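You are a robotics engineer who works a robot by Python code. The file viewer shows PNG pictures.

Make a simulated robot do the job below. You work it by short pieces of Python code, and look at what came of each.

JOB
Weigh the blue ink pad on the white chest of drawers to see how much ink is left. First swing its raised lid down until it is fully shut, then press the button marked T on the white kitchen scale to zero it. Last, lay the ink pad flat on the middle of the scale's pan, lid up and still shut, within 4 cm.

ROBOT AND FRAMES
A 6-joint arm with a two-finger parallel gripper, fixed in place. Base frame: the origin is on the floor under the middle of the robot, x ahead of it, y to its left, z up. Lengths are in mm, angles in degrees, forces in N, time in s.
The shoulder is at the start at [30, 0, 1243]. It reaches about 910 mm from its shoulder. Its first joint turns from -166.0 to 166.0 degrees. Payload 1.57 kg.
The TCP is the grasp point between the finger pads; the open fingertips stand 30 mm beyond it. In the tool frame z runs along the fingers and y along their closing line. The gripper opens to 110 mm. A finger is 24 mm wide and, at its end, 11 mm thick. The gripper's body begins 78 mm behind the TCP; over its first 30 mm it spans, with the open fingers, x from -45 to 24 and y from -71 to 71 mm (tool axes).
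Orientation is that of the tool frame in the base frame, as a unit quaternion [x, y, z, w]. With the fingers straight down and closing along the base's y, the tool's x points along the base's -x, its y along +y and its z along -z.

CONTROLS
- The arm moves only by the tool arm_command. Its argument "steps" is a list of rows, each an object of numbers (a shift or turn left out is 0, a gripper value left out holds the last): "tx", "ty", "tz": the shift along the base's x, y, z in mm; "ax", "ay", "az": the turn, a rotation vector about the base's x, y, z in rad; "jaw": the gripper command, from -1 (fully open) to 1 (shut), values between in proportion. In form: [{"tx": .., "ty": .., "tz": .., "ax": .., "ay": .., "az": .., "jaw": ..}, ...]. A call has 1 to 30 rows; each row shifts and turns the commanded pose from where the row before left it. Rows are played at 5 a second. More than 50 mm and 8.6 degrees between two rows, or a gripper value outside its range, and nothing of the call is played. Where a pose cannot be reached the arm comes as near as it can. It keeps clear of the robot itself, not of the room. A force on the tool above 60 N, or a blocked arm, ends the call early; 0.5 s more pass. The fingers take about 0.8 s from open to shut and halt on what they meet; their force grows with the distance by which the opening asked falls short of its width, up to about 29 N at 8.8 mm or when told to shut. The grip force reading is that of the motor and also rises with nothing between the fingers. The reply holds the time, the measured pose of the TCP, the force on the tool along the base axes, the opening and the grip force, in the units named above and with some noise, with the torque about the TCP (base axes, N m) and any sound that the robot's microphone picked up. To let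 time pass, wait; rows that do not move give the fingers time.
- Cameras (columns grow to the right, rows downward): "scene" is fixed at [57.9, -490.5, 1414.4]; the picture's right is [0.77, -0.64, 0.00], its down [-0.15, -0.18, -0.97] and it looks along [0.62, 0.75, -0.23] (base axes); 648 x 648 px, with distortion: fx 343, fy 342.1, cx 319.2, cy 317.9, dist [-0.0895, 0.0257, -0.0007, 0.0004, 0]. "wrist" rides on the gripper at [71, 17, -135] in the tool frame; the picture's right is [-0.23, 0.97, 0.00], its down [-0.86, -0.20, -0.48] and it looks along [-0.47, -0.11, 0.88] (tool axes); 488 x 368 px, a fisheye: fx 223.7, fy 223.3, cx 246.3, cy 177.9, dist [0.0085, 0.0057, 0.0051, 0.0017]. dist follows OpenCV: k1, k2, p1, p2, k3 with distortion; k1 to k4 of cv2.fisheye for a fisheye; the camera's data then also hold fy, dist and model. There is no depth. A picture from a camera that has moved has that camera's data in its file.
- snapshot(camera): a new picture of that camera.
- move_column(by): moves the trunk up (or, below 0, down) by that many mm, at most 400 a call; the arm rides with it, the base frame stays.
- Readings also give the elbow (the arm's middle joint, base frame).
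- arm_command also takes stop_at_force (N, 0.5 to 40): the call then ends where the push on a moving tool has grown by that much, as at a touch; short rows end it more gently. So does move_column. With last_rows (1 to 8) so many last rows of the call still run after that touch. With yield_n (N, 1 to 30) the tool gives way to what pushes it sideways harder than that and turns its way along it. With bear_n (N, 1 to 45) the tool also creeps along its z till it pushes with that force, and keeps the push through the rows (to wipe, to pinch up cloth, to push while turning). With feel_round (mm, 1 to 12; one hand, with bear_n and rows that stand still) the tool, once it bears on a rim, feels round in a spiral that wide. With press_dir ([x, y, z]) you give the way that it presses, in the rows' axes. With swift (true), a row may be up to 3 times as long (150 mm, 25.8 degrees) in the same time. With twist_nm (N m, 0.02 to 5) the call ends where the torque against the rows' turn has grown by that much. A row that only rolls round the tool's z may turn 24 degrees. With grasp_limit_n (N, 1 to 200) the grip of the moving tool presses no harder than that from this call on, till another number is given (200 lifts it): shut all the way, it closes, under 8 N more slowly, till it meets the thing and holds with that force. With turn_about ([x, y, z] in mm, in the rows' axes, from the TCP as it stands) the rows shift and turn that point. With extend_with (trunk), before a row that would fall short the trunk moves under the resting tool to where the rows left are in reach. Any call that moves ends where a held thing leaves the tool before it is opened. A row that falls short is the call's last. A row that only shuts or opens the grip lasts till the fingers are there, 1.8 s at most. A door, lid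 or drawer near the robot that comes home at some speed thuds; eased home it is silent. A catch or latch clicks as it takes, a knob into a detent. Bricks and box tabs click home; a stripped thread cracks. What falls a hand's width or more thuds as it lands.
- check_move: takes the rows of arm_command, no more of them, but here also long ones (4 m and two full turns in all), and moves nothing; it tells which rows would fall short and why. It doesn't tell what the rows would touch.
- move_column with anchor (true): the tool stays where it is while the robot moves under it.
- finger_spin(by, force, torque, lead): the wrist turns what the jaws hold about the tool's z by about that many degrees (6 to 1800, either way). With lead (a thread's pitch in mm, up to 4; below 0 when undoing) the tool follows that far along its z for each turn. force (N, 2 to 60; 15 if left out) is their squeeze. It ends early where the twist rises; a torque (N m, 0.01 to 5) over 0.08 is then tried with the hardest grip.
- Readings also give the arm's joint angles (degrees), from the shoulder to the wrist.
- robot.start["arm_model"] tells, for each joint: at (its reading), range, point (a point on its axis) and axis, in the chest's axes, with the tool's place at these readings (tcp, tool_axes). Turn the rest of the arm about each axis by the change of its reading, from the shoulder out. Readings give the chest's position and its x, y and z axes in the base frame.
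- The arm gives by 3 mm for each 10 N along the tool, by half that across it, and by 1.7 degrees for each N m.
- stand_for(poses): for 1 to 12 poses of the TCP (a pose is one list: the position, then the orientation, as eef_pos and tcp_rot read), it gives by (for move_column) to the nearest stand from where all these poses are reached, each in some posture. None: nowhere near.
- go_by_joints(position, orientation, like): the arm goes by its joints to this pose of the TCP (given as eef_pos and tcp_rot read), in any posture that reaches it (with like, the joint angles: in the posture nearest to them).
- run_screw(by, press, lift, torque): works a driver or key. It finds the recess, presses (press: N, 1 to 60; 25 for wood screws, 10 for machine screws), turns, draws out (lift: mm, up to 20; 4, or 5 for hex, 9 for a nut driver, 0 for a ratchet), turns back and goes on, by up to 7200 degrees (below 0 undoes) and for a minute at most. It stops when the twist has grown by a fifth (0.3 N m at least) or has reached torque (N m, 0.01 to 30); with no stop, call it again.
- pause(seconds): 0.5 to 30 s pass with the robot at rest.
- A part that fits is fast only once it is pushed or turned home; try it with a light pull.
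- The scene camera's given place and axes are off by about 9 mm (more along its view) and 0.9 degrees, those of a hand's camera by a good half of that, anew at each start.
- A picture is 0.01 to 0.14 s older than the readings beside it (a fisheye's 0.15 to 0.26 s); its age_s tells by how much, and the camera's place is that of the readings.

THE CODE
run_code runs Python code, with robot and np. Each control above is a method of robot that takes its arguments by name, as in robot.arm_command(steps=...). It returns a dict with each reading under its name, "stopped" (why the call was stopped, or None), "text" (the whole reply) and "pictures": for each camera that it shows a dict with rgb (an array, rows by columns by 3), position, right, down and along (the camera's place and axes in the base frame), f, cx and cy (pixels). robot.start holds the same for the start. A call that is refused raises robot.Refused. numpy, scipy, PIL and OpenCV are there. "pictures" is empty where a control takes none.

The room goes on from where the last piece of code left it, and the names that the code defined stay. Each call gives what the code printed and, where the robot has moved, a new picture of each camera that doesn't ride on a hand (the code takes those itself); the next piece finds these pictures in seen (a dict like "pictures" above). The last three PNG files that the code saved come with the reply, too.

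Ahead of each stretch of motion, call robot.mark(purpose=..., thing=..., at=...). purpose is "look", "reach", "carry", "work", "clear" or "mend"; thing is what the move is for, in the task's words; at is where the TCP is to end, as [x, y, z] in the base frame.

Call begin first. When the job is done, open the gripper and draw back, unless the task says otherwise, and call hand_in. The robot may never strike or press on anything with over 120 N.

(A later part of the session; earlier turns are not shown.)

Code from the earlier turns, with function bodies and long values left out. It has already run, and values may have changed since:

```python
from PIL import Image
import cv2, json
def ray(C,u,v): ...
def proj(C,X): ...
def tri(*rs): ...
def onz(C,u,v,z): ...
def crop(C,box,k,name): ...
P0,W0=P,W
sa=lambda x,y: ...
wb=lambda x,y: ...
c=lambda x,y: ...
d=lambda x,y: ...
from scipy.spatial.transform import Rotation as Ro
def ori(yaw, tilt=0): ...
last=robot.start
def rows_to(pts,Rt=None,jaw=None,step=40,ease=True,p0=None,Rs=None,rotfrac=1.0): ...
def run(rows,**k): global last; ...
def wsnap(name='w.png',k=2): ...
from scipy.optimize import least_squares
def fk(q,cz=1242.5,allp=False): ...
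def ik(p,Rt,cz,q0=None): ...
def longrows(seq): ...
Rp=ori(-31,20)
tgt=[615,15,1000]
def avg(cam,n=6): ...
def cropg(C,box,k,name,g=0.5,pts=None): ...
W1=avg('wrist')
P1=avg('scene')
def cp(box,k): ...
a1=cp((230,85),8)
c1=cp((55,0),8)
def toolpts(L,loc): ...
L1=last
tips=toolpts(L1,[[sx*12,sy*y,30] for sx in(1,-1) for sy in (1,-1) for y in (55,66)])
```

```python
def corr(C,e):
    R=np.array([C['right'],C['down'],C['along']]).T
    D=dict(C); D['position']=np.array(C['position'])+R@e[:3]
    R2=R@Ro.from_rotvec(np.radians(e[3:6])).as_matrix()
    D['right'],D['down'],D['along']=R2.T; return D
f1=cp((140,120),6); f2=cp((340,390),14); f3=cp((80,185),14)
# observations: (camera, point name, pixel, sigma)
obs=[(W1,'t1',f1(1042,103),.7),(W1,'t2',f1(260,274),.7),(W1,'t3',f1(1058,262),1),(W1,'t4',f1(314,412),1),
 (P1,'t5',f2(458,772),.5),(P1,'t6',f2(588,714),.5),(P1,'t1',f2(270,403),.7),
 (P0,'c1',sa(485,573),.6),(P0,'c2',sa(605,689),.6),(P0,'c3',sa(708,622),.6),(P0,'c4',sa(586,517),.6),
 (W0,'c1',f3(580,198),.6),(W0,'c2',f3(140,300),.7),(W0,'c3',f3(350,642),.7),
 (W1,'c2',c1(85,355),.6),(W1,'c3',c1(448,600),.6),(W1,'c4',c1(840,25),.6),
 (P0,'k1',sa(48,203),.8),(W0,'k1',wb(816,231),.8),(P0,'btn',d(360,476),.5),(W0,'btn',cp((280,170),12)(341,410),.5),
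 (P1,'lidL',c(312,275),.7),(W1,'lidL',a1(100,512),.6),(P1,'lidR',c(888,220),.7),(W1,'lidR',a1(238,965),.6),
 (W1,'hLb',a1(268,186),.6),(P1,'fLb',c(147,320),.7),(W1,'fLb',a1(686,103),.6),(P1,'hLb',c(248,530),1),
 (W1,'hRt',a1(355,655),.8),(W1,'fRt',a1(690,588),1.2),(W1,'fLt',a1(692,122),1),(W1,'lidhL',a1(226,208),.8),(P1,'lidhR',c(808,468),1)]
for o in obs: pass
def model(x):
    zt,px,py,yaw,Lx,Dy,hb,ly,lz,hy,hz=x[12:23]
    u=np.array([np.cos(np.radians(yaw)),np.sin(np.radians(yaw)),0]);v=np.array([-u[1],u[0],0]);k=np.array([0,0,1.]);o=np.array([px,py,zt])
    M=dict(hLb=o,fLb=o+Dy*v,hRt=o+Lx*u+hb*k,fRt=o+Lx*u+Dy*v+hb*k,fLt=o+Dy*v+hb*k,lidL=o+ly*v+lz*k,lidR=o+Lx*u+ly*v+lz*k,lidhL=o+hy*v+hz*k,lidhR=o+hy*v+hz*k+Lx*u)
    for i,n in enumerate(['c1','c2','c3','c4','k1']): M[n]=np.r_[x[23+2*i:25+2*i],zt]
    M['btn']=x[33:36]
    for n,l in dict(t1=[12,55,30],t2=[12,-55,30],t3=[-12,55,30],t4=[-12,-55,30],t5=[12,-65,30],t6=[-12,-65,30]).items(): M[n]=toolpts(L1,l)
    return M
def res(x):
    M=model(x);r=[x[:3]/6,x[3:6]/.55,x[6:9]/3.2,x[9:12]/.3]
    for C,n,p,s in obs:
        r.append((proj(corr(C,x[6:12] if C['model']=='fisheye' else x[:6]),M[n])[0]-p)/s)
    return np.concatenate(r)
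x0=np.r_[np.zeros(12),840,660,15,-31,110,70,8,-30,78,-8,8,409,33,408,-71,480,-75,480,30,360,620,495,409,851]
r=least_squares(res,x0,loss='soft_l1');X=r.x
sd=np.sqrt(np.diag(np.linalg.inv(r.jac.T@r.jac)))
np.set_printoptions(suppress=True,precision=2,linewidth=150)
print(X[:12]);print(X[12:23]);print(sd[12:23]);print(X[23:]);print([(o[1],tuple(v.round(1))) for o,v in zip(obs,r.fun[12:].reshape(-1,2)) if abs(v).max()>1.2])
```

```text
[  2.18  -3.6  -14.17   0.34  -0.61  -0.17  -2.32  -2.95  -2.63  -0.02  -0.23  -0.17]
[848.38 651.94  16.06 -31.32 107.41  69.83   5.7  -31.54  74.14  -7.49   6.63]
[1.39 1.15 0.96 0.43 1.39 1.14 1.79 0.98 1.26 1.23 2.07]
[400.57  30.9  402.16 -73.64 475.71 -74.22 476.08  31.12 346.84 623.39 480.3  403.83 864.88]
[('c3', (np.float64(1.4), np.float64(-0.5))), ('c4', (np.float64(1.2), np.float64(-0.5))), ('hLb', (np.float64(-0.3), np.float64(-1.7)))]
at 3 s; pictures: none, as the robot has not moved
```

```python
eS,eW=X[:6].copy(),X[6:12].copy()
zt=X[12]; o=np.array([X[13],X[14],zt]); yaw=X[15]
U=np.array([np.cos(np.radians(yaw)),np.sin(np.radians(yaw)),0]);V=np.array([-U[1],U[0],0]);Z=np.array([0,0,1.])
Rp=ori(yaw,20)
def tcp_for(u,v,z,loc=[12,10,30]): return o+u*U+v*V+z*Z-Rp.apply(loc)
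pre=tcp_for(52,-44,63)
robot.mark(purpose='reach',thing='lid of the blue ink pad',at=pre.tolist())
rows=rows_to([tcp_for(25,-38,105),tcp_for(42,-43,94),tcp_for(49,-44,80),pre],Rp,jaw=1,step=13)
print(pre,len(rows))
run(rows); W2=wsnap()
```

```text
[669.16 -57.63 943.68] 11
t: 5.3
eef_pos: [673.6, -54.2, 946.4]
tcp_rot: [0.27, 0.947, -0.049, 0.166]
ft_force: [0.8, -0.3, -0.8]
wrist_torque: [0.0, 0.04, -0.02]
gripper_width: 0.0
grasp_force: 19.5
joint angles: [1.0, 62.1, 0.0, 72.3, -29.7, 34.8, 38.5]
elbow: [348.5, -4.7, 1374.0]
joints allow a turn about the tool's z of: [130.0, -210.0]
trunk travel left (down, up): [-236.0, 354.0]
chest position: [0.2, -0.1, 1242.5]
chest axes: [[1.0, 0.0, -0.0001], [0.0, 1.0, 0.0001], [0.0001, -0.0001, 1.0]]
at 5 s; pictures: scene, w.png
```

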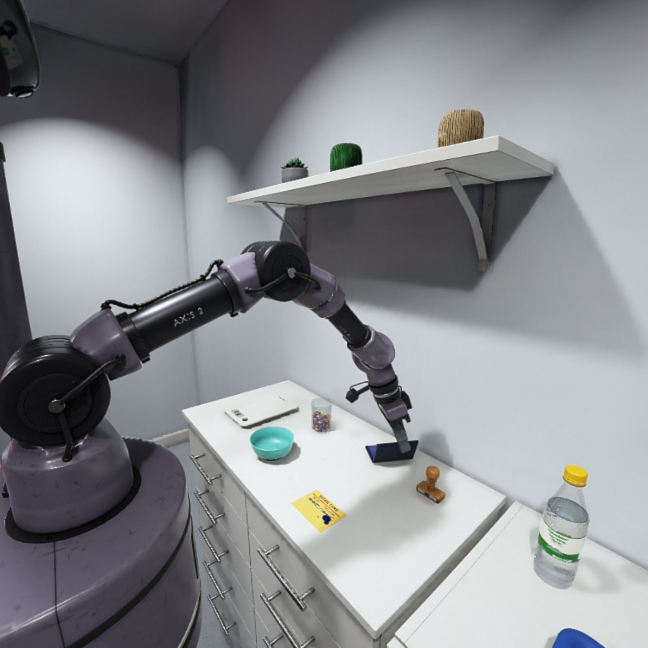

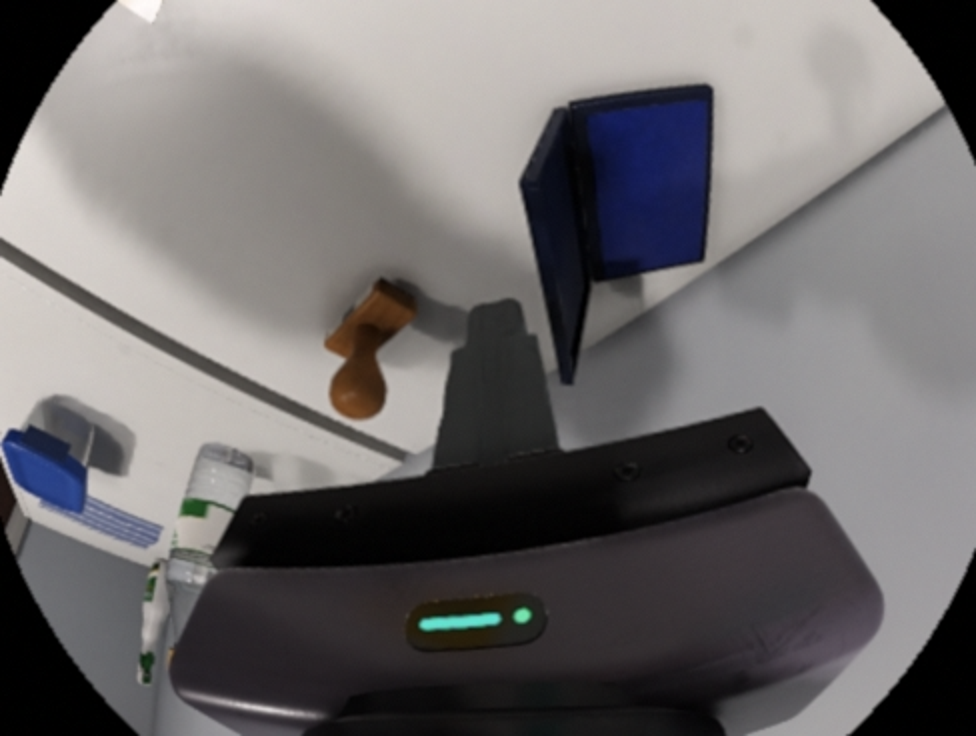

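```python
cmd_p=np.array([615,15,1000.])+pre-np.array(L1['eef_pos']); cmd_R=Rp*Ro.from_quat(L1['tcp_rot']).inv()*ori(-31,20)
L2=last
print(cmd_p, np.degrees((Ro.from_quat(last['tcp_rot'])*cmd_R.inv()).as_rotvec()))
def run(rows,**k):
    global last,cmd_p,cmd_R
    last=robot.arm_command(steps=rows,**k)
    print('\n'.join(l for l in last['text'].split('\n') if not l.startswith(('chest','trunk','joints allow'))))
    if last['stopped']:
        cmd_p=np.array(last['eef_pos']);cmd_R=Ro.from_quat(last['tcp_rot']);print('STOPPED',last['stopped'])
    else:
        for r in rows:
            cmd_p=cmd_p+[r.get('tx',0),r.get('ty',0),r.get('tz',0)];cmd_R=Ro.from_rotvec([r.get('ax',0),r.get('ay',0),r.get('az',0)])*cmd_R
    print('cmd',cmd_p); return last
def path(pts,Rt=None,**k): return rows_to(pts,Rt,p0=cmd_p,Rs=cmd_R,**k)
W2=avg('wrist'); M=model(X)
pp=[M[k] for k in ('hLb','fLb','hRt','fRt','fLt','lidL','lidR','lidhL','lidhR')]+list(toolpts(L2,[[12,10,30],[12,-10,30]]))
cropg(corr(W2,eW),(220,30,370,200),6,'a.png',.5,pp)
```

```text
[671.66 -54.93 947.48] [-0.17 -0.03 -0.29]
at 5 s; pictures: a.png
```

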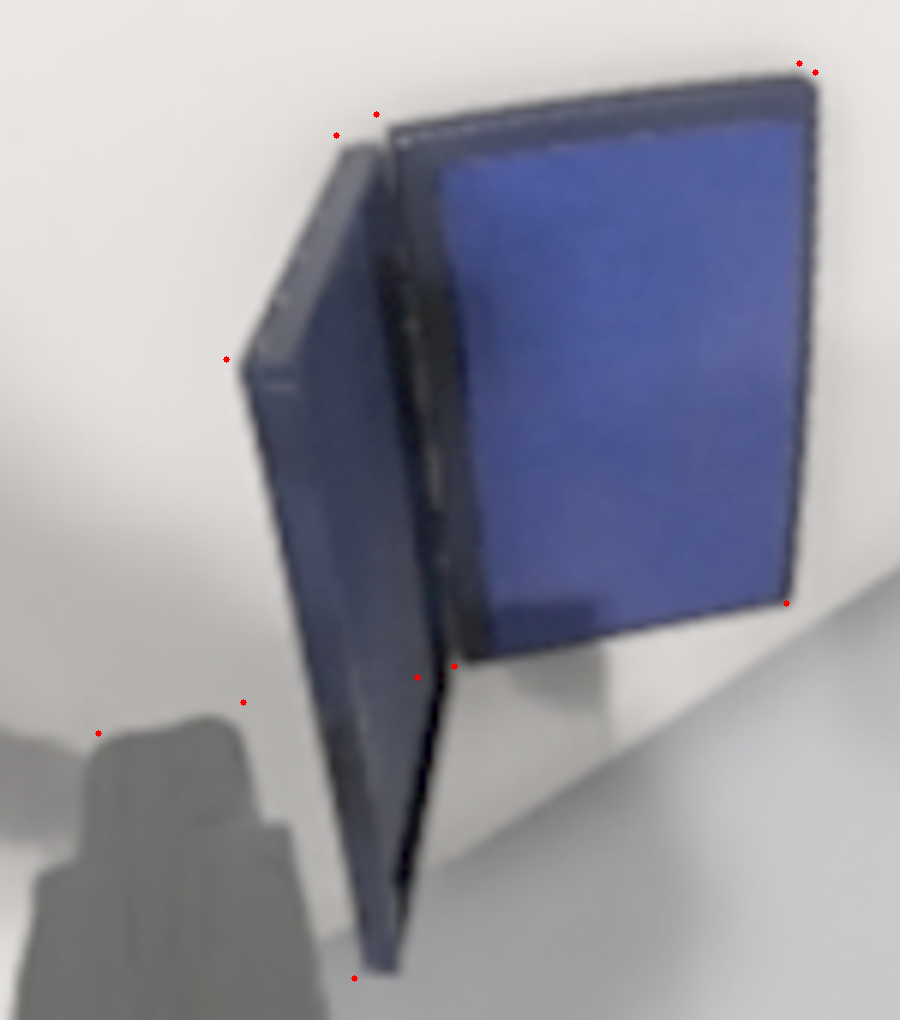

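```python
a2=cp((220,30),6)
obs+=[(W2,n,a2(*p),.6) for n,p in dict(hLb=(388,125),fLb=(803,72),fLt=(819,86),fRt=(794,602),hRt=(460,665),lidL=(240,372),lidR=(366,972),lidhL=(345,145)).items()]
r=least_squares(res,X,loss='soft_l1');X=r.x;print(X[:12]);print(X[12:23]);print(X[33:])
eS,eW=X[:6].copy(),X[6:12].copy()
zt=X[12]; o=np.array([X[13],X[14],zt]); yaw=X[15]
U=np.array([np.cos(np.radians(yaw)),np.sin(np.radians(yaw)),0]);V=np.array([-U[1],U[0],0]);Rp=ori(yaw,20)
def arc(th,r=56,t=6):
    a=np.radians(th); return tcp_for(53,-1+r*np.cos(a)-t*np.sin(a),8+r*np.sin(a)+t*np.cos(a),[12,8,30])
assert abs(zt-848)<4
robot.mark(purpose='work',thing='lid of the blue ink pad',at=arc(50).tolist())
run(path([arc(t) for t in range(90,49,-5)],Rp,step=7)); W3=wsnap()
```

```text
[  1.84  -2.61 -14.68   0.41  -0.56  -0.16  -3.42  -3.29  -3.38  -0.12   0.09  -0.08]
[847.79 653.89  16.24 -30.99 106.35  70.08   6.2  -31.81  73.83  -7.44   6.01]
[481.62 405.22 864.62]
t: 8.1
eef_pos: [713.2, 7.5, 931.6]
tcp_rot: [0.266, 0.948, -0.049, 0.166]
ft_force: [-0.1, -0.4, 0.2]
wrist_torque: [0.02, 0.01, -0.01]
gripper_width: 0.0
grasp_force: 19.2
joint angles: [-4.9, 71.4, 0.0, 54.6, -30.8, 45.8, 37.3]
elbow: [367.7, 29.3, 1318.2]
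cmd [711.73   7.63 934.84]
at 8 s; pictures: scene, w.png
```

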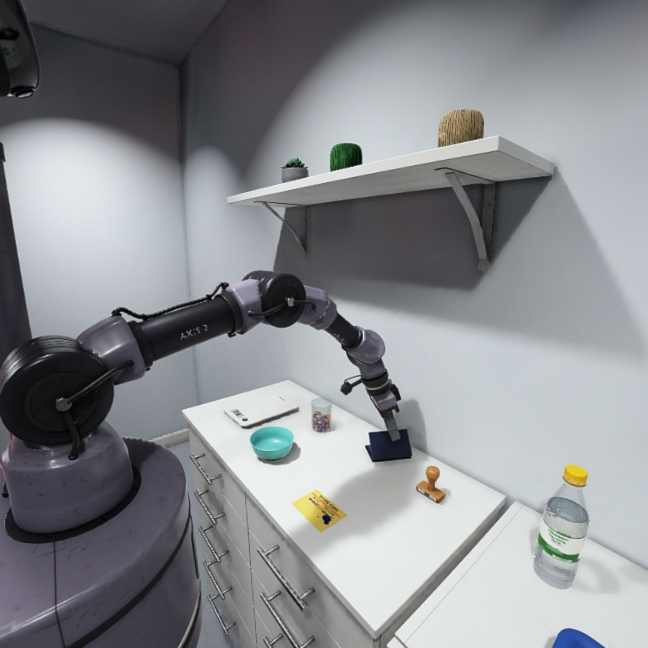

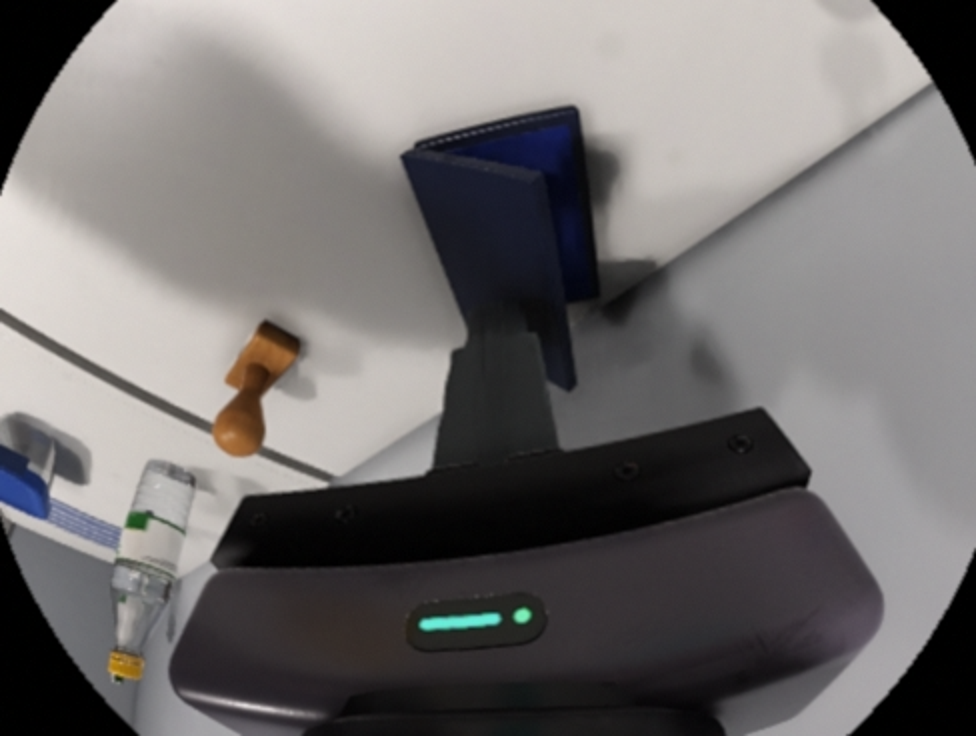

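```python
end=arc(0)-[0,0,6]
robot.mark(purpose='work',thing='lid of the blue ink pad',at=arc(0).tolist())
rows=path([arc(t) for t in range(45,9,-5)],step=5,ease=False)+rows_to([arc(5),arc(0),end],p0=arc(10),step=1.6,ease=False)
run(rows,stop_at_force=6); L4=last; W4=wsnap()
print(toolpts(last,[12,0,30]))
W4=avg('wrist');cropg(W4,(170,40,320,190),6,'a.png',.5)
```

```text
t: 11.7
eef_pos: [724.4, 28.8, 897.7]
tcp_rot: [0.266, 0.948, -0.05, 0.166]
ft_force: [-0.2, 0.1, 1.3]
wrist_torque: [-0.01, 0.0, 0.01]
gripper_width: 0.0
grasp_force: 19.7
joint angles: [-6.6, 79.5, 0.0, 44.0, -31.4, 49.1, 37.2]
elbow: [373.2, 40.0, 1269.8]
heard: thud
stopped in row 15: the force on the tool changed by as much as was asked; the commanded pose now lies on the row's line, as far along as the tool got
STOPPED stopped in row 15: the force on the tool changed by as much as was asked; the commanded pose now lies on the row's line, as far along as the tool got
cmd [724.4  28.8 897.7]
[723.41  29.16 865.41]
at 12 s; pictures: scene, w.png, a.png
```

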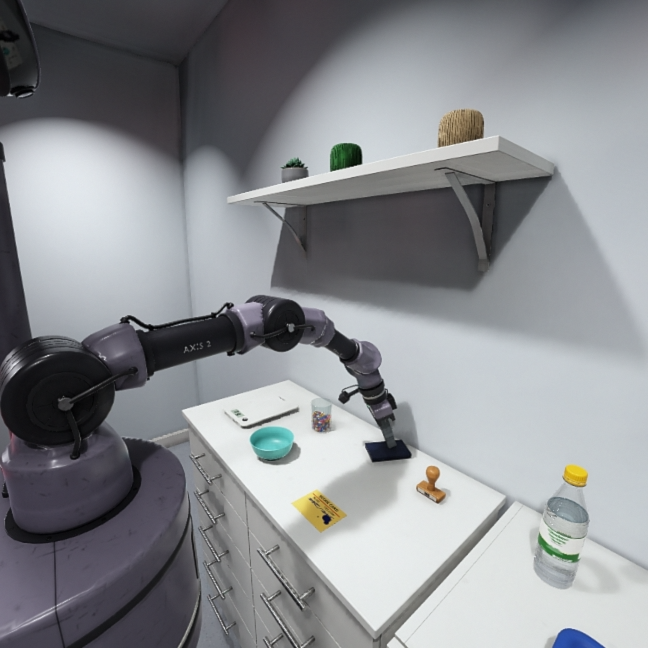

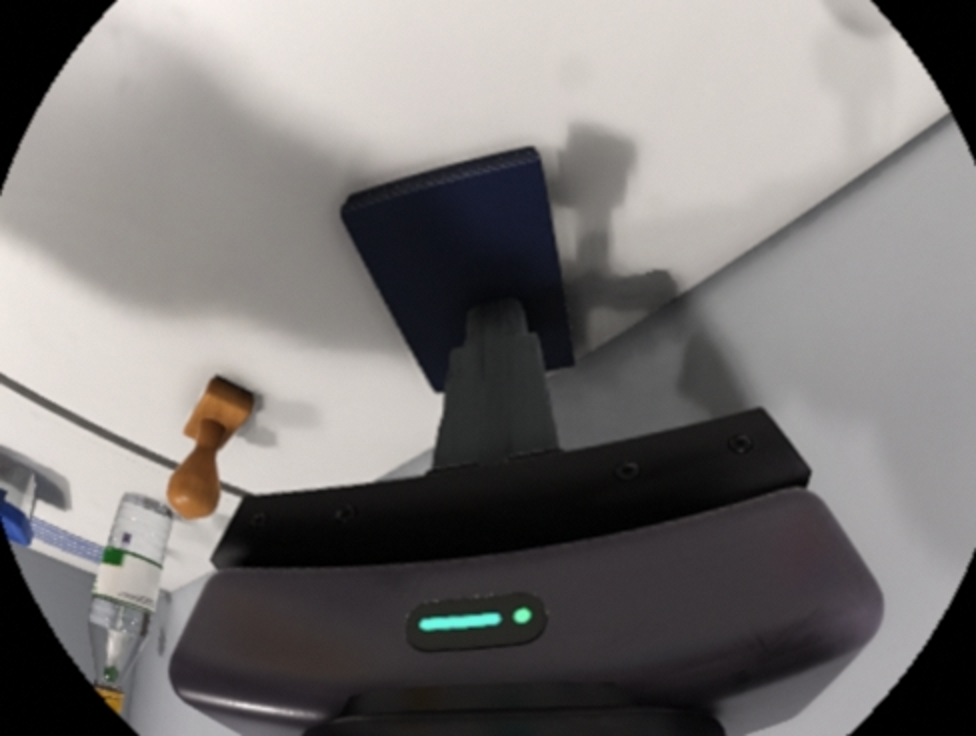

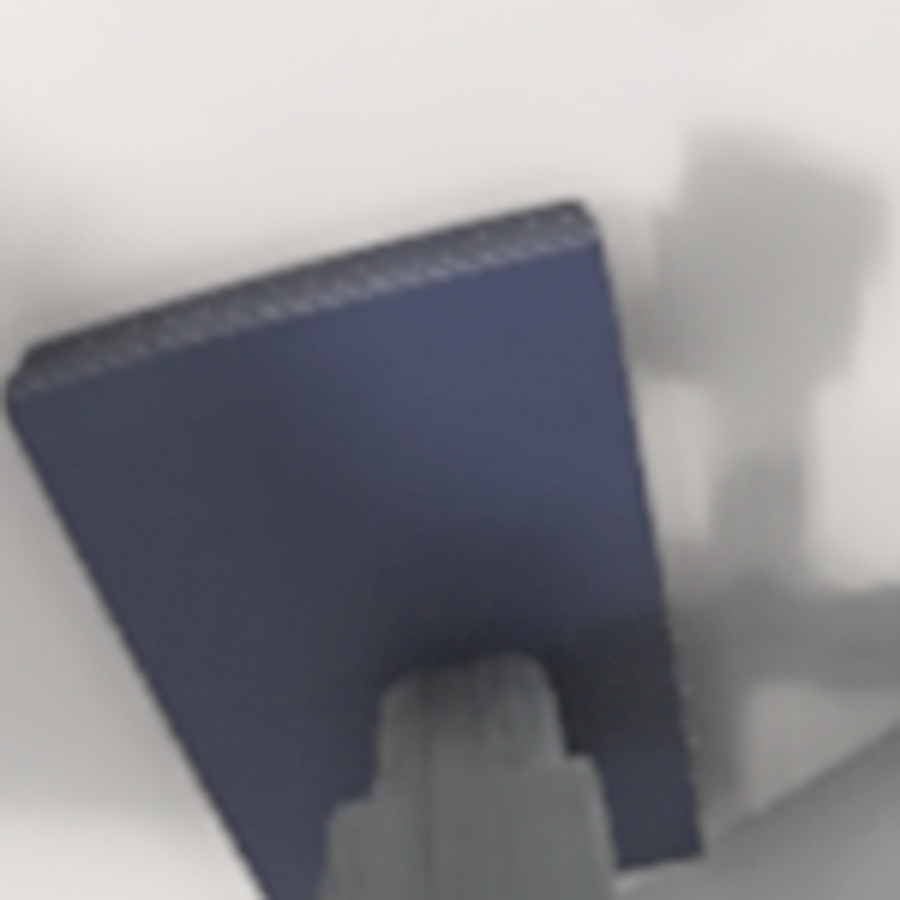

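```python
a4=cp((170,40),6); C4=corr(W4,eW)
px=[(28,351),(582,197),(6,403),(603,243),(704,856)]
def boxpts(x,ztop=None):
    px_,py_,yw,L,D,z0,h1,h2=x
    u=np.array([np.cos(np.radians(yw)),np.sin(np.radians(yw)),0]);v=np.array([-u[1],u[0],0]);oo=np.array([px_,py_,z0])
    return np.array([oo,oo+D*v,oo+h1*Z,oo+D*v+h2*Z,oo+D*v+L*u+h2*Z,oo+L*u+h1*Z])
pix=np.array([a4(*p) for p in px]+[wb(435,392)])
def f(x): return np.r_[(proj(C4,boxpts(x))-pix).ravel(),(x[5]+.25*x[6]+.75*x[7]-865)*2]
r=least_squares(f,[654,16,-31,107,70,849,14,14]);print(r.x,r.fun)
B=r.x
cropg(C4,(165,65,280,115),12,'a.png',.45)
P4=avg('scene');cropg(P4,(355,425,435,480),14,'b.png');cropg(P4,(215,380,315,435),12,'c.png',3)
```

```text
[654.33  21.2  -30.44 103.88  68.78 851.28  13.3   13.86] [-0.27 -0.38  0.2   0.25 -0.17 -0.08 -0.11  0.31  0.02 -0.21  0.37  0.02 -0.  ]
at 12 s; pictures: a.png, b.png, c.png
```

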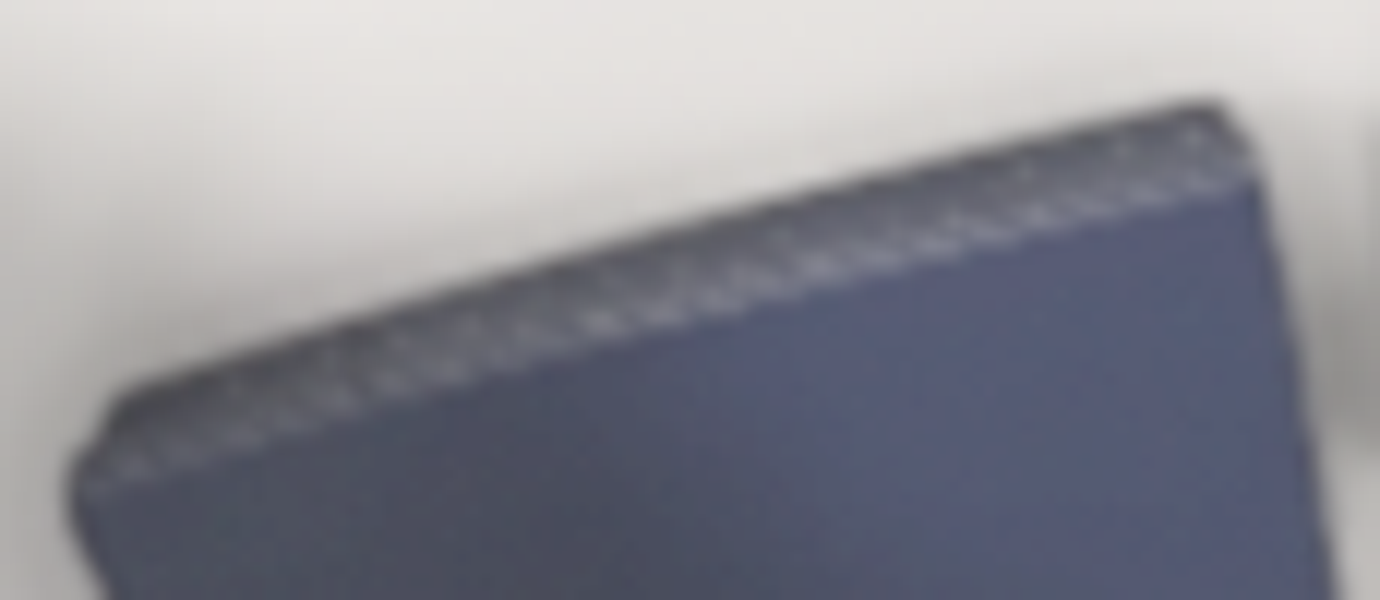

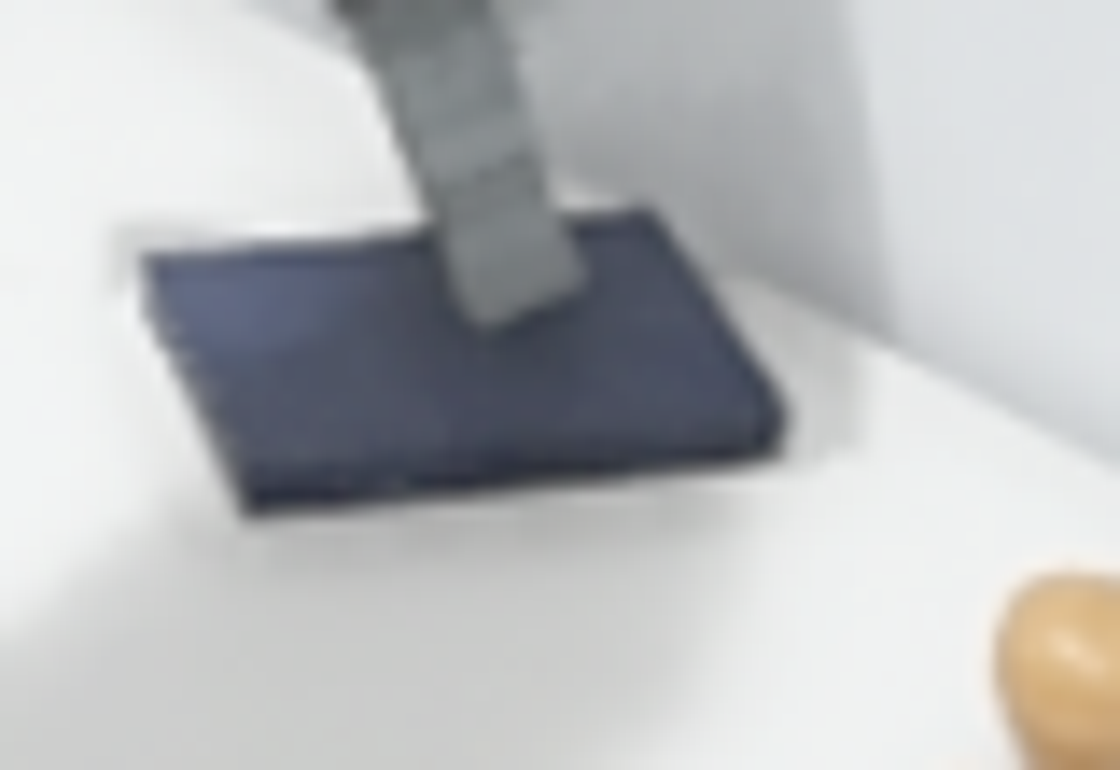

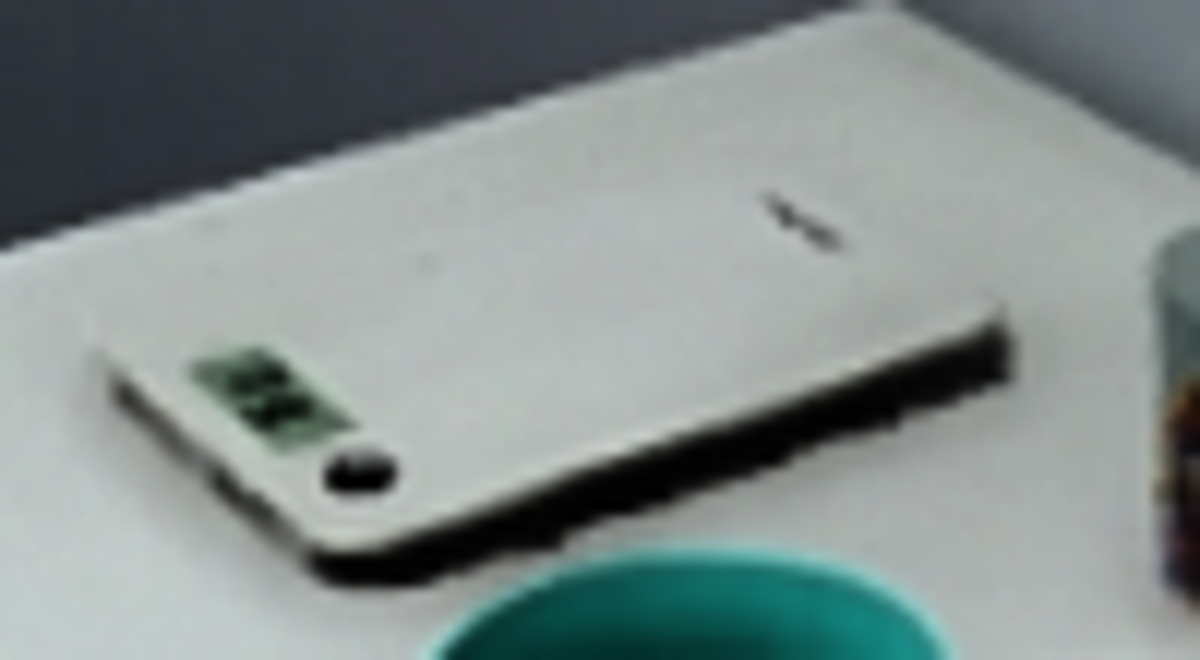

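```python
CS=corr(P4,eS)
print('glass',onz(CS,*sa(605,272),850),[onz(CS,*sa(607,168),z) for z in (930,945,960)],'bowl rim',onz(CS,*sa(408,314),905))
Rb=ori(5,20); btn=np.array([481.5,405,867.])
hov=btn+[-5,-5,65]-Rb.apply([12,0,30])
robot.mark(purpose='reach',thing='button marked T on the kitchen scale',at=hov.tolist())
rows=path([cmd_p+[-5,3,22],[690,55,960],[630,130,992],[555,240,1002],[495,350,988],hov],Rb,step=42)
ck=robot.check_move(steps=rows)['text'];print(ck,hov)
if ck.startswith('every'):
    run(rows); L5=last; W5=avg('wrist'); cropg(W5,(0,0,488,368),2,'w.png',1.5)
```

```text
glass [655.7 235.2 850. ] [array([668.6, 248.7, 930. ]), array([649.7, 225.8, 945. ]), array([630.8, 202.8, 960. ])] bowl rim [461.1 204.9 905. ]
every row is in reach [477.51 400.09 964.3 ]
t: 14.7
eef_pos: [476.1, 399.9, 962.1]
tcp_rot: [-0.045, 0.984, 0.008, 0.174]
ft_force: [-1.0, 0.5, 0.5]
wrist_torque: [-0.01, -0.02, 0.01]
gripper_width: 0.0
grasp_force: 19.3
joint angles: [-47.2, 55.2, 0.0, 84.6, -37.5, 32.6, 58.2]
elbow: [236.1, 219.3, 1408.5]
cmd [477.51 400.09 964.3 ]
at 15 s; pictures: scene, w.png
```

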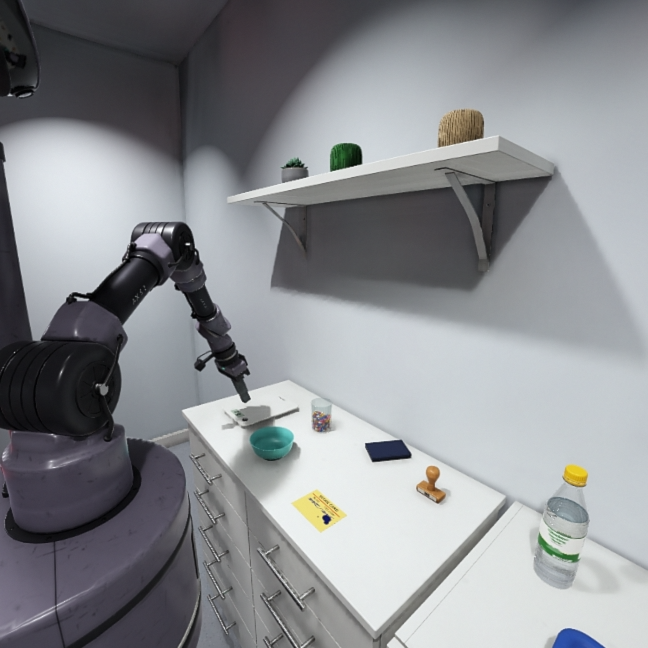

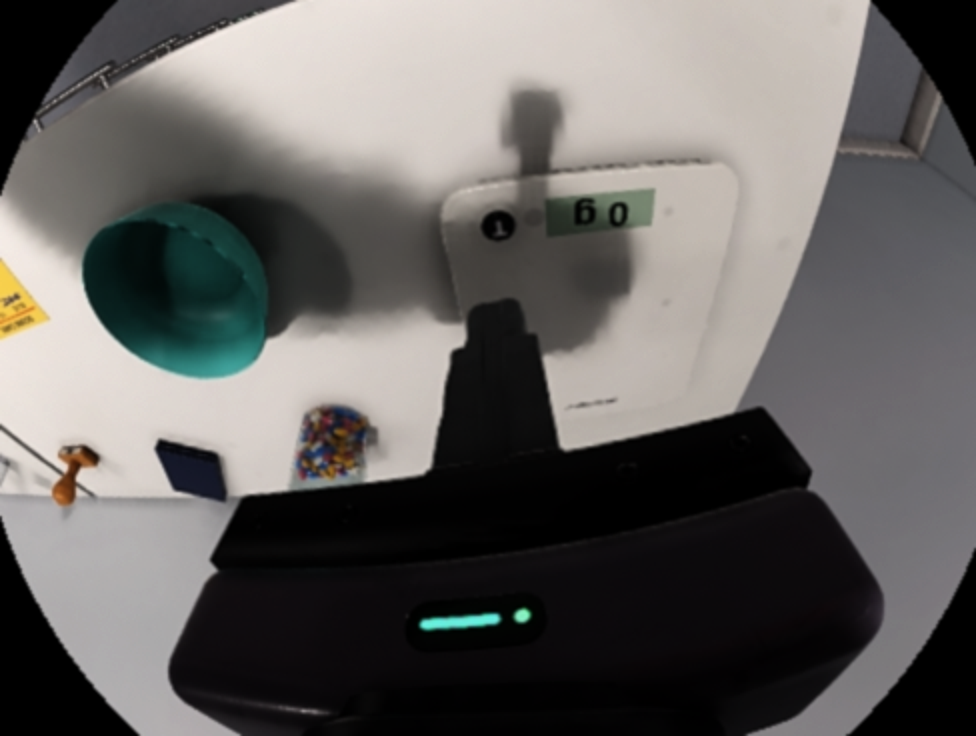

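```python
C5=corr(W5,eW)
def blobc(C,c,r,thr=60):
    g=C['rgb'].mean(2); m=np.zeros(g.shape,np.uint8); cv2.circle(m,(int(c[0]),int(c[1])),r,1,-1)
    k=8;G=cv2.resize(g.astype(np.float32),None,fx=k,fy=k,interpolation=cv2.INTER_CUBIC);Mk=cv2.resize(m,None,fx=k,fy=k,interpolation=cv2.INTER_NEAREST)
    cs,_=cv2.findContours(((G<thr)&(Mk>0)).astype(np.uint8),cv2.RETR_EXTERNAL,cv2.CHAIN_APPROX_NONE)
    e=cv2.fitEllipse(max(cs,key=cv2.contourArea)); return (np.array(e[0])+.5)/k-.5,np.array(e[1])/k
b5,sz=blobc(W5,(249,113),12,85);print(b5,sz)
print(tri(ray(C5,*b5),ray(CS,*d(360,473)),ray(corr(W0,eW),*cp((280,170),12)(341,410))))
print([onz(C5,*b5,z) for z in (862,866,870)])
a=W5['rgb'].astype(float).mean(2); hp=a-cv2.GaussianBlur(a,(0,0),4)
Image.fromarray(np.clip(128+hp*14,0,255).astype(np.uint8)).crop((210,70,380,230)).resize((1020,960),Image.BICUBIC).save('a.png')
cropg(W5,(210,70,380,230),6,'b.png',1)
def topview(C,x0,x1,y0,y1,z,k=3):
    xs=np.arange(x1,x0,-1/k);ys=np.arange(y1,y0,-1/k);XX,YY=np.meshgrid(xs,ys,indexing='ij')
    uv=proj(C,np.c_[XX.ravel(),YY.ravel(),np.full(XX.size,z)]).astype(np.float32).reshape(*XX.shape,2)
    return cv2.remap(C['rgb'],uv[...,0],uv[...,1],cv2.INTER_CUBIC)
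Image.fromarray(np.hstack([topview(C5,430,710,340,560,864),topview(CS,430,710,340,560,864)])).save('c.png')
```

```text
[249.02 112.84] [15.71 18.27]
(array([481.8, 406.7, 864. ]), [1.7, 1.0, 1.3])
[array([481.7, 408. , 862. ]), array([479.2, 407.9, 866. ]), array([476.7, 407.8, 870. ])]
at 15 s; pictures: a.png, b.png, c.png
```

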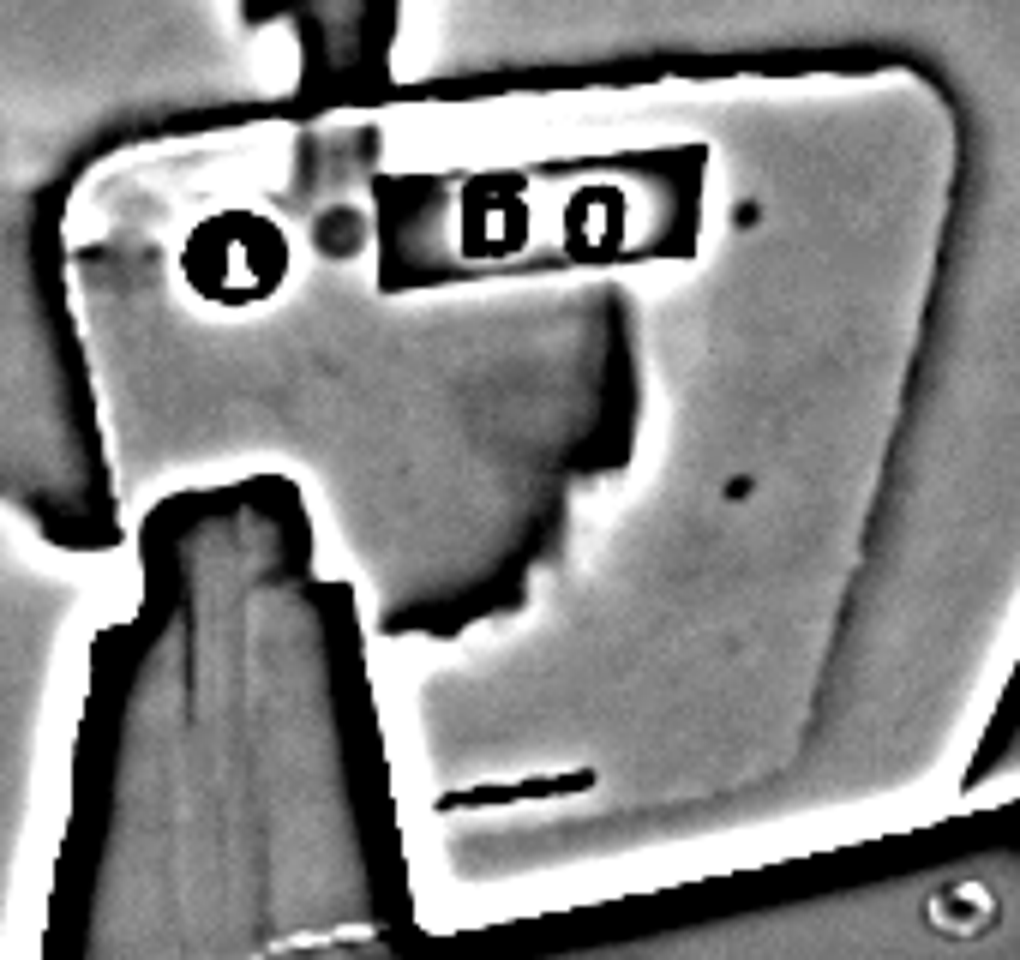

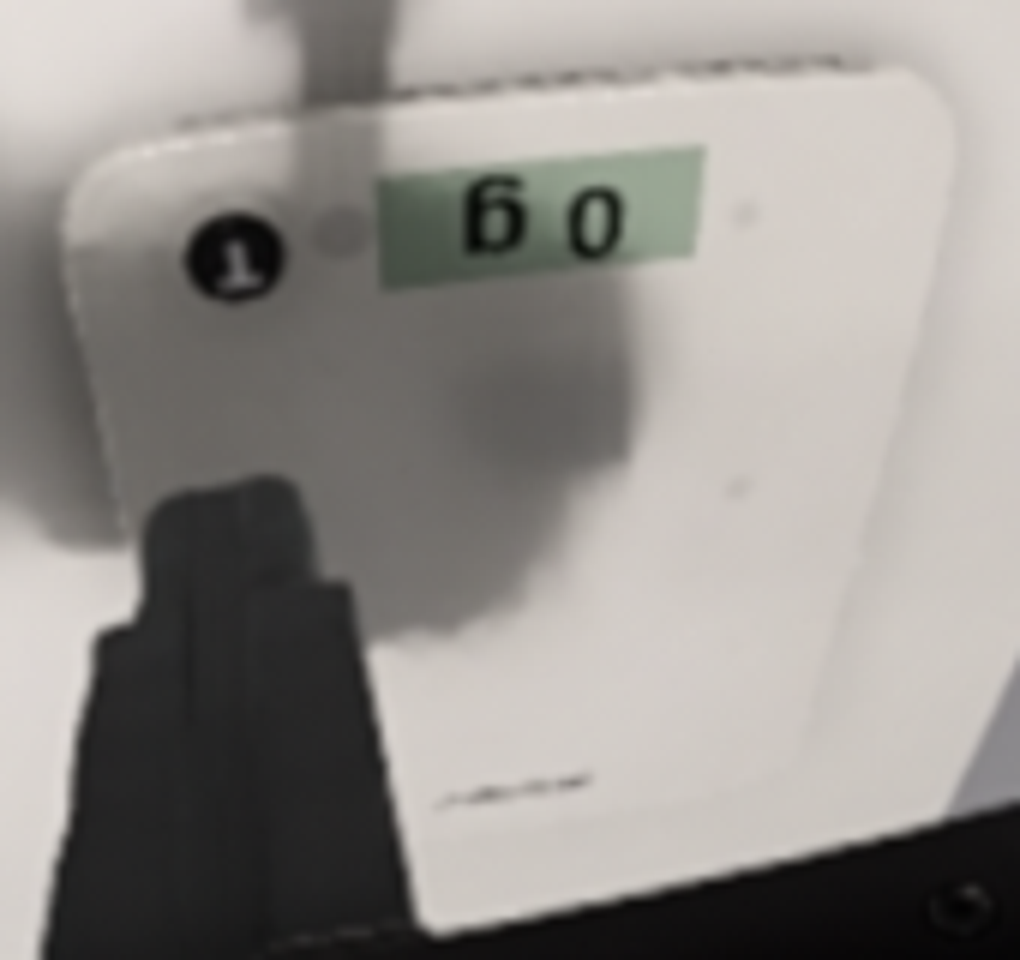

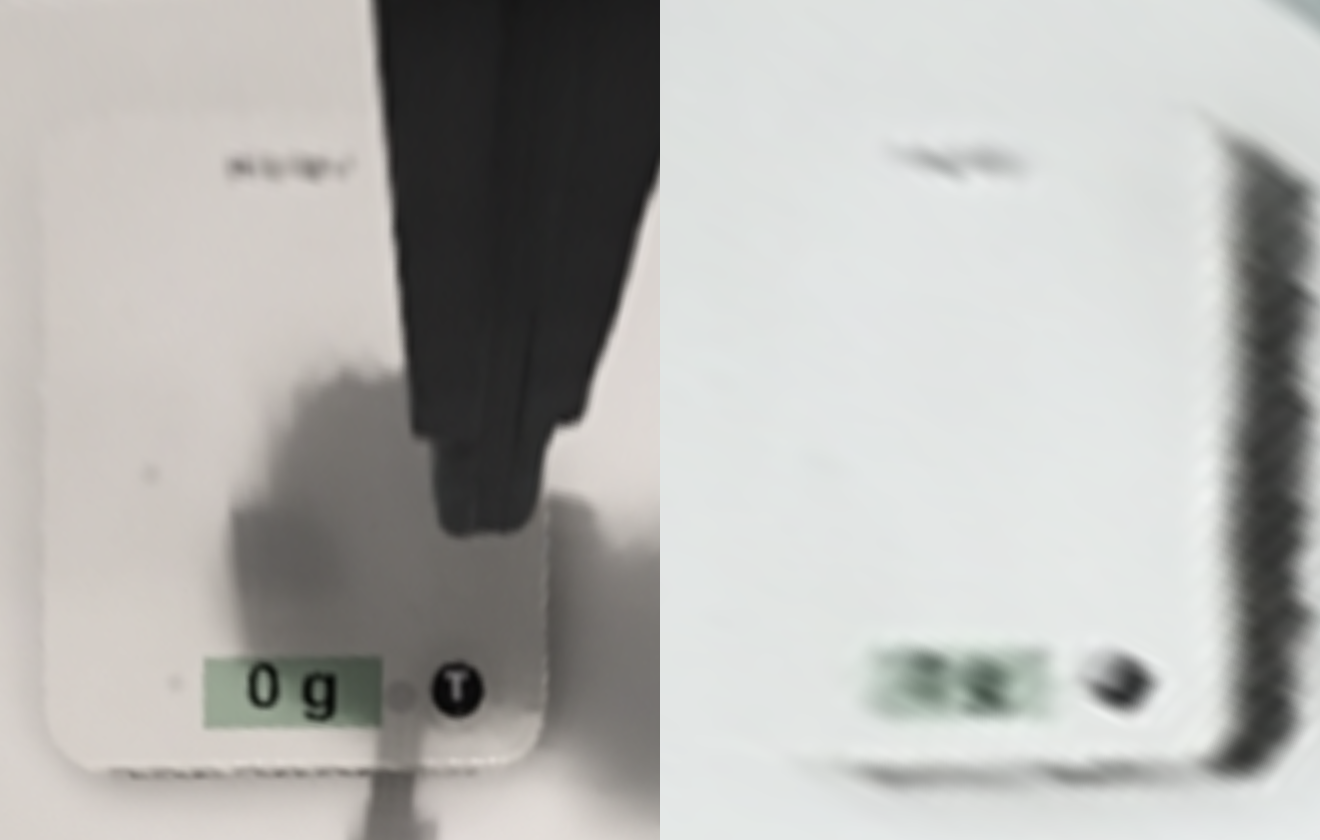

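```python
t=np.array([479.5,407.5,884])-Rb.apply([12,0,30])
robot.mark(purpose='reach',thing='button marked T on the kitchen scale',at=t.tolist())
run(path([t],Rb,step=17)); L6=last; W6=avg('wrist'); C6=corr(W6,eW)
b6,sz=blobc(W6,proj(C6,[480,408,865])[0],15,70);print(b6,sz,toolpts(last,[12,0,30]))
print(tri(ray(C5,*b5),ray(C6,*b6)),[onz(C6,*b6,z) for z in (862,866,870)])
tp=toolpts(last,[12,0,30])
cropg(C6,(200,90,360,200),7,'a.png',.8,[tp,[tp[0],tp[1],866]])
```

```text
t: 15.9
eef_pos: [480.4, 406.7, 915.7]
tcp_rot: [-0.045, 0.984, 0.009, 0.174]
ft_force: [0.0, -0.3, 0.0]
wrist_torque: [0.01, -0.01, 0.04]
gripper_width: 0.0
grasp_force: 19.4
joint angles: [-47.4, 61.9, 0.0, 80.6, -39.3, 29.9, 61.9]
elbow: [245.2, 237.3, 1372.0]
cmd [480.51 407.59 916.3 ]
[244.4 142.2] [19.75 26.65] [479.42 406.68 883.4 ]
(array([465.4, 406.7, 887.6]), [0.9, 0.9]) [array([486. , 405.1, 862. ]), array([482.7, 405.2, 866. ]), array([479.5, 405.3, 870. ])]
at 16 s; pictures: scene, a.png
```

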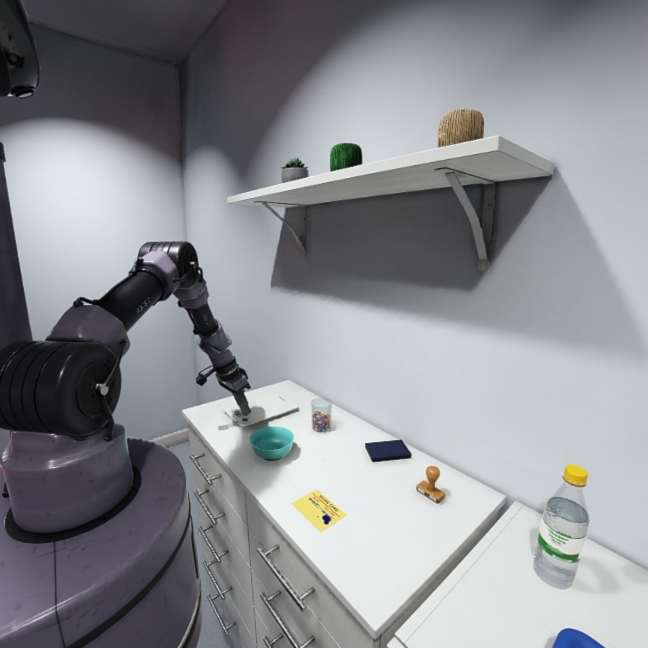

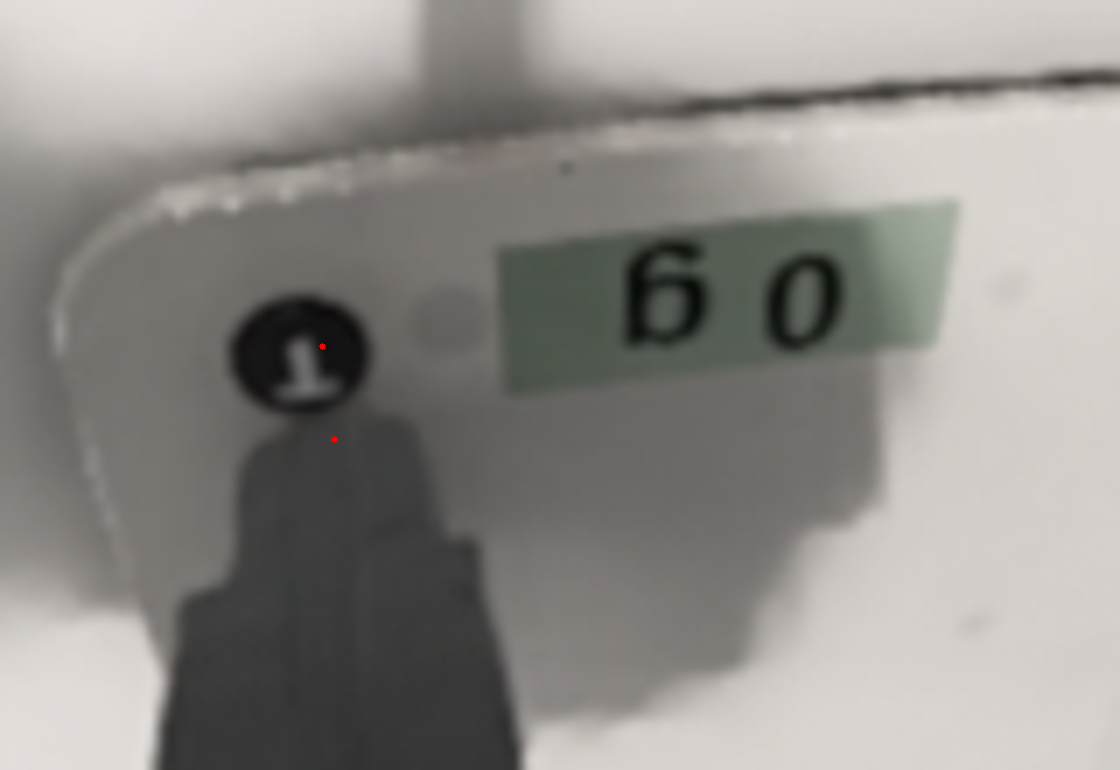

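```python
robot.mark(purpose='work',thing='button marked T on the kitchen scale',at=(cmd_p+[1.5,-1.5,-20]).tolist())
rows=[dict(tx=.75,ty=-.75,tz=-4.5)]*2+[dict(tz=-1.5)]*13+[dict(tz=5),dict(tz=9)]
run(rows,stop_at_force=8,last_rows=2); L7=last
print(toolpts(last,[12,0,30]))
W7=avg('wrist');cropg(W7,(200,90,360,200),7,'a.png',.8)
```

```text
t: 19.1
eef_pos: [483.3, 405.2, 916.0]
tcp_rot: [-0.044, 0.984, 0.009, 0.174]
ft_force: [-0.2, -0.4, -0.2]
wrist_torque: [-0.02, 0.02, 0.01]
gripper_width: 0.0
grasp_force: 19.6
joint angles: [-47.0, 62.1, 0.0, 80.3, -39.1, 29.7, 61.5]
elbow: [247.4, 234.8, 1374.3]
a touch in row 9; it went on from row 16
heard: click
cmd [482.01 406.09 901.8 ]
[482.32 405.19 883.7 ]
at 19 s; pictures: scene, a.png
```

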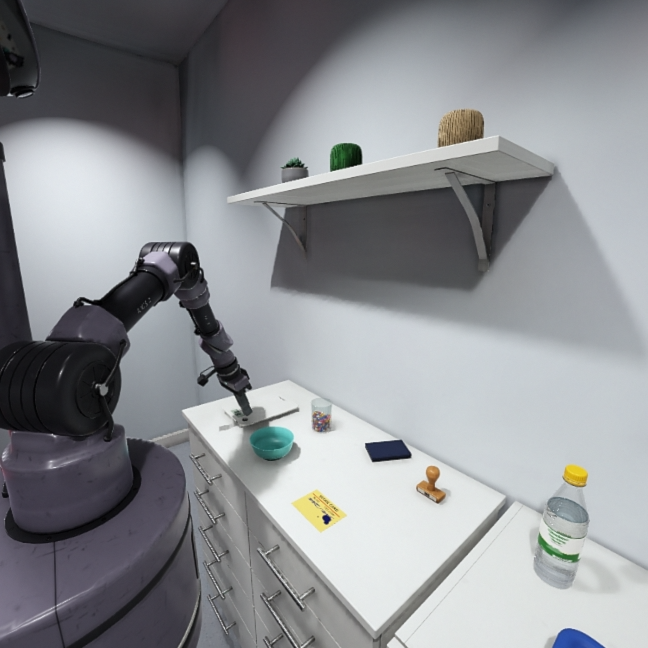

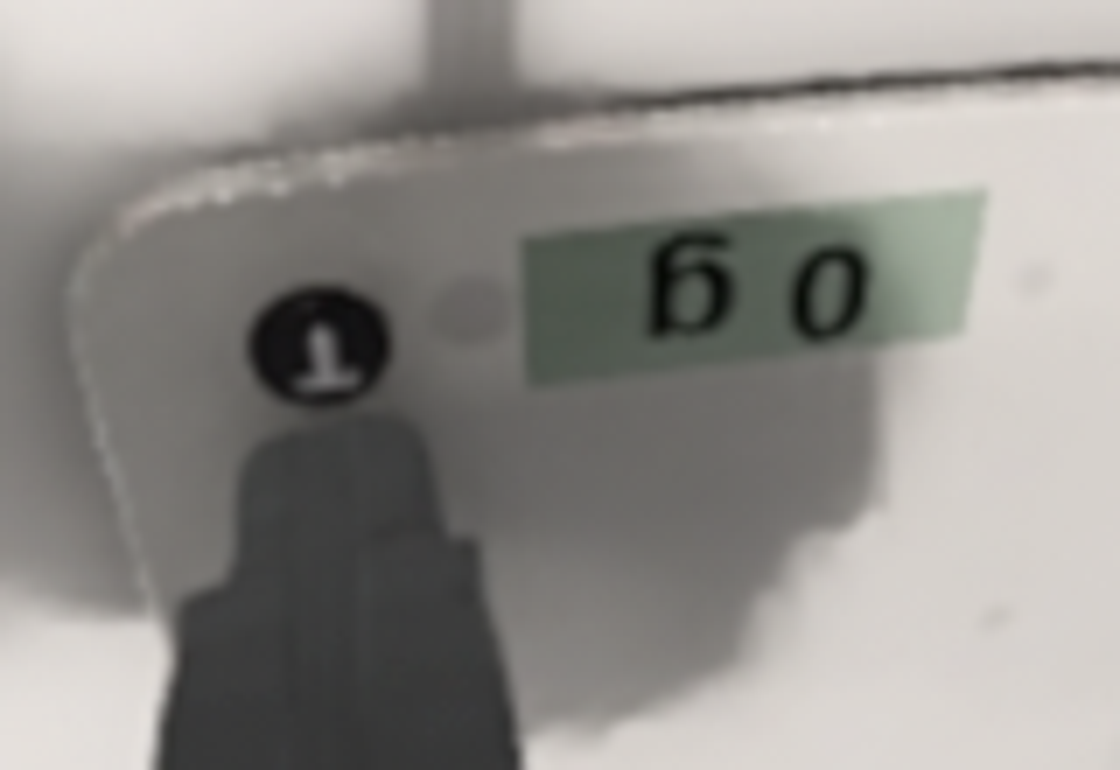

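```python
cmd_p=np.array([482.5,406,916.5])
o=np.array([B[0],B[1],851.]);yaw=B[2]
U=np.array([np.cos(np.radians(yaw)),np.sin(np.radians(yaw)),0]);V=np.array([-U[1],U[0],0]);Rp=ori(yaw,18)
hov=tcp_for(40,34.5,40,[12,0,30]);print(hov)
robot.mark(purpose='reach',thing='blue ink pad',at=hov.tolist())
rows=path([cmd_p+[3,-8,28],[505,345,985],[560,230,1000],[640,100,985],[692,42,952],hov],Rp,step=42)
for i,r_ in enumerate(rows):
    r_['jaw']=1 if i<len(rows)-6 else -0.72
ck=robot.check_move(steps=rows)['text'];print(ck,len(rows))
if ck.startswith('every'):
    run(rows); L8=last; W8=avg('wrist'); C8=corr(W8,eW)
    tp=toolpts(last,[[12,47,30],[12,-47,30]])
    cropg(C8,(140,50,360,210),6,'a.png',.6,list(boxpts(B))+list(tp)+[[*p[:2],853] for p in tp])
```

```text
[708.14  29.6  923.24]
every row is in reach 13
t: 22.3
eef_pos: [705.0, 30.9, 921.5]
tcp_rot: [0.258, 0.953, -0.038, 0.152]
ft_force: [0.5, 1.0, -0.6]
wrist_torque: [-0.02, 0.0, 0.01]
gripper_width: 94.6
grasp_force: 0.0
joint angles: [-6.2, 72.0, 0.0, 55.1, -28.3, 45.7, 36.1]
elbow: [366.8, 38.1, 1316.7]
cmd [708.14  29.6  923.24]
at 22 s; pictures: scene, a.png
```

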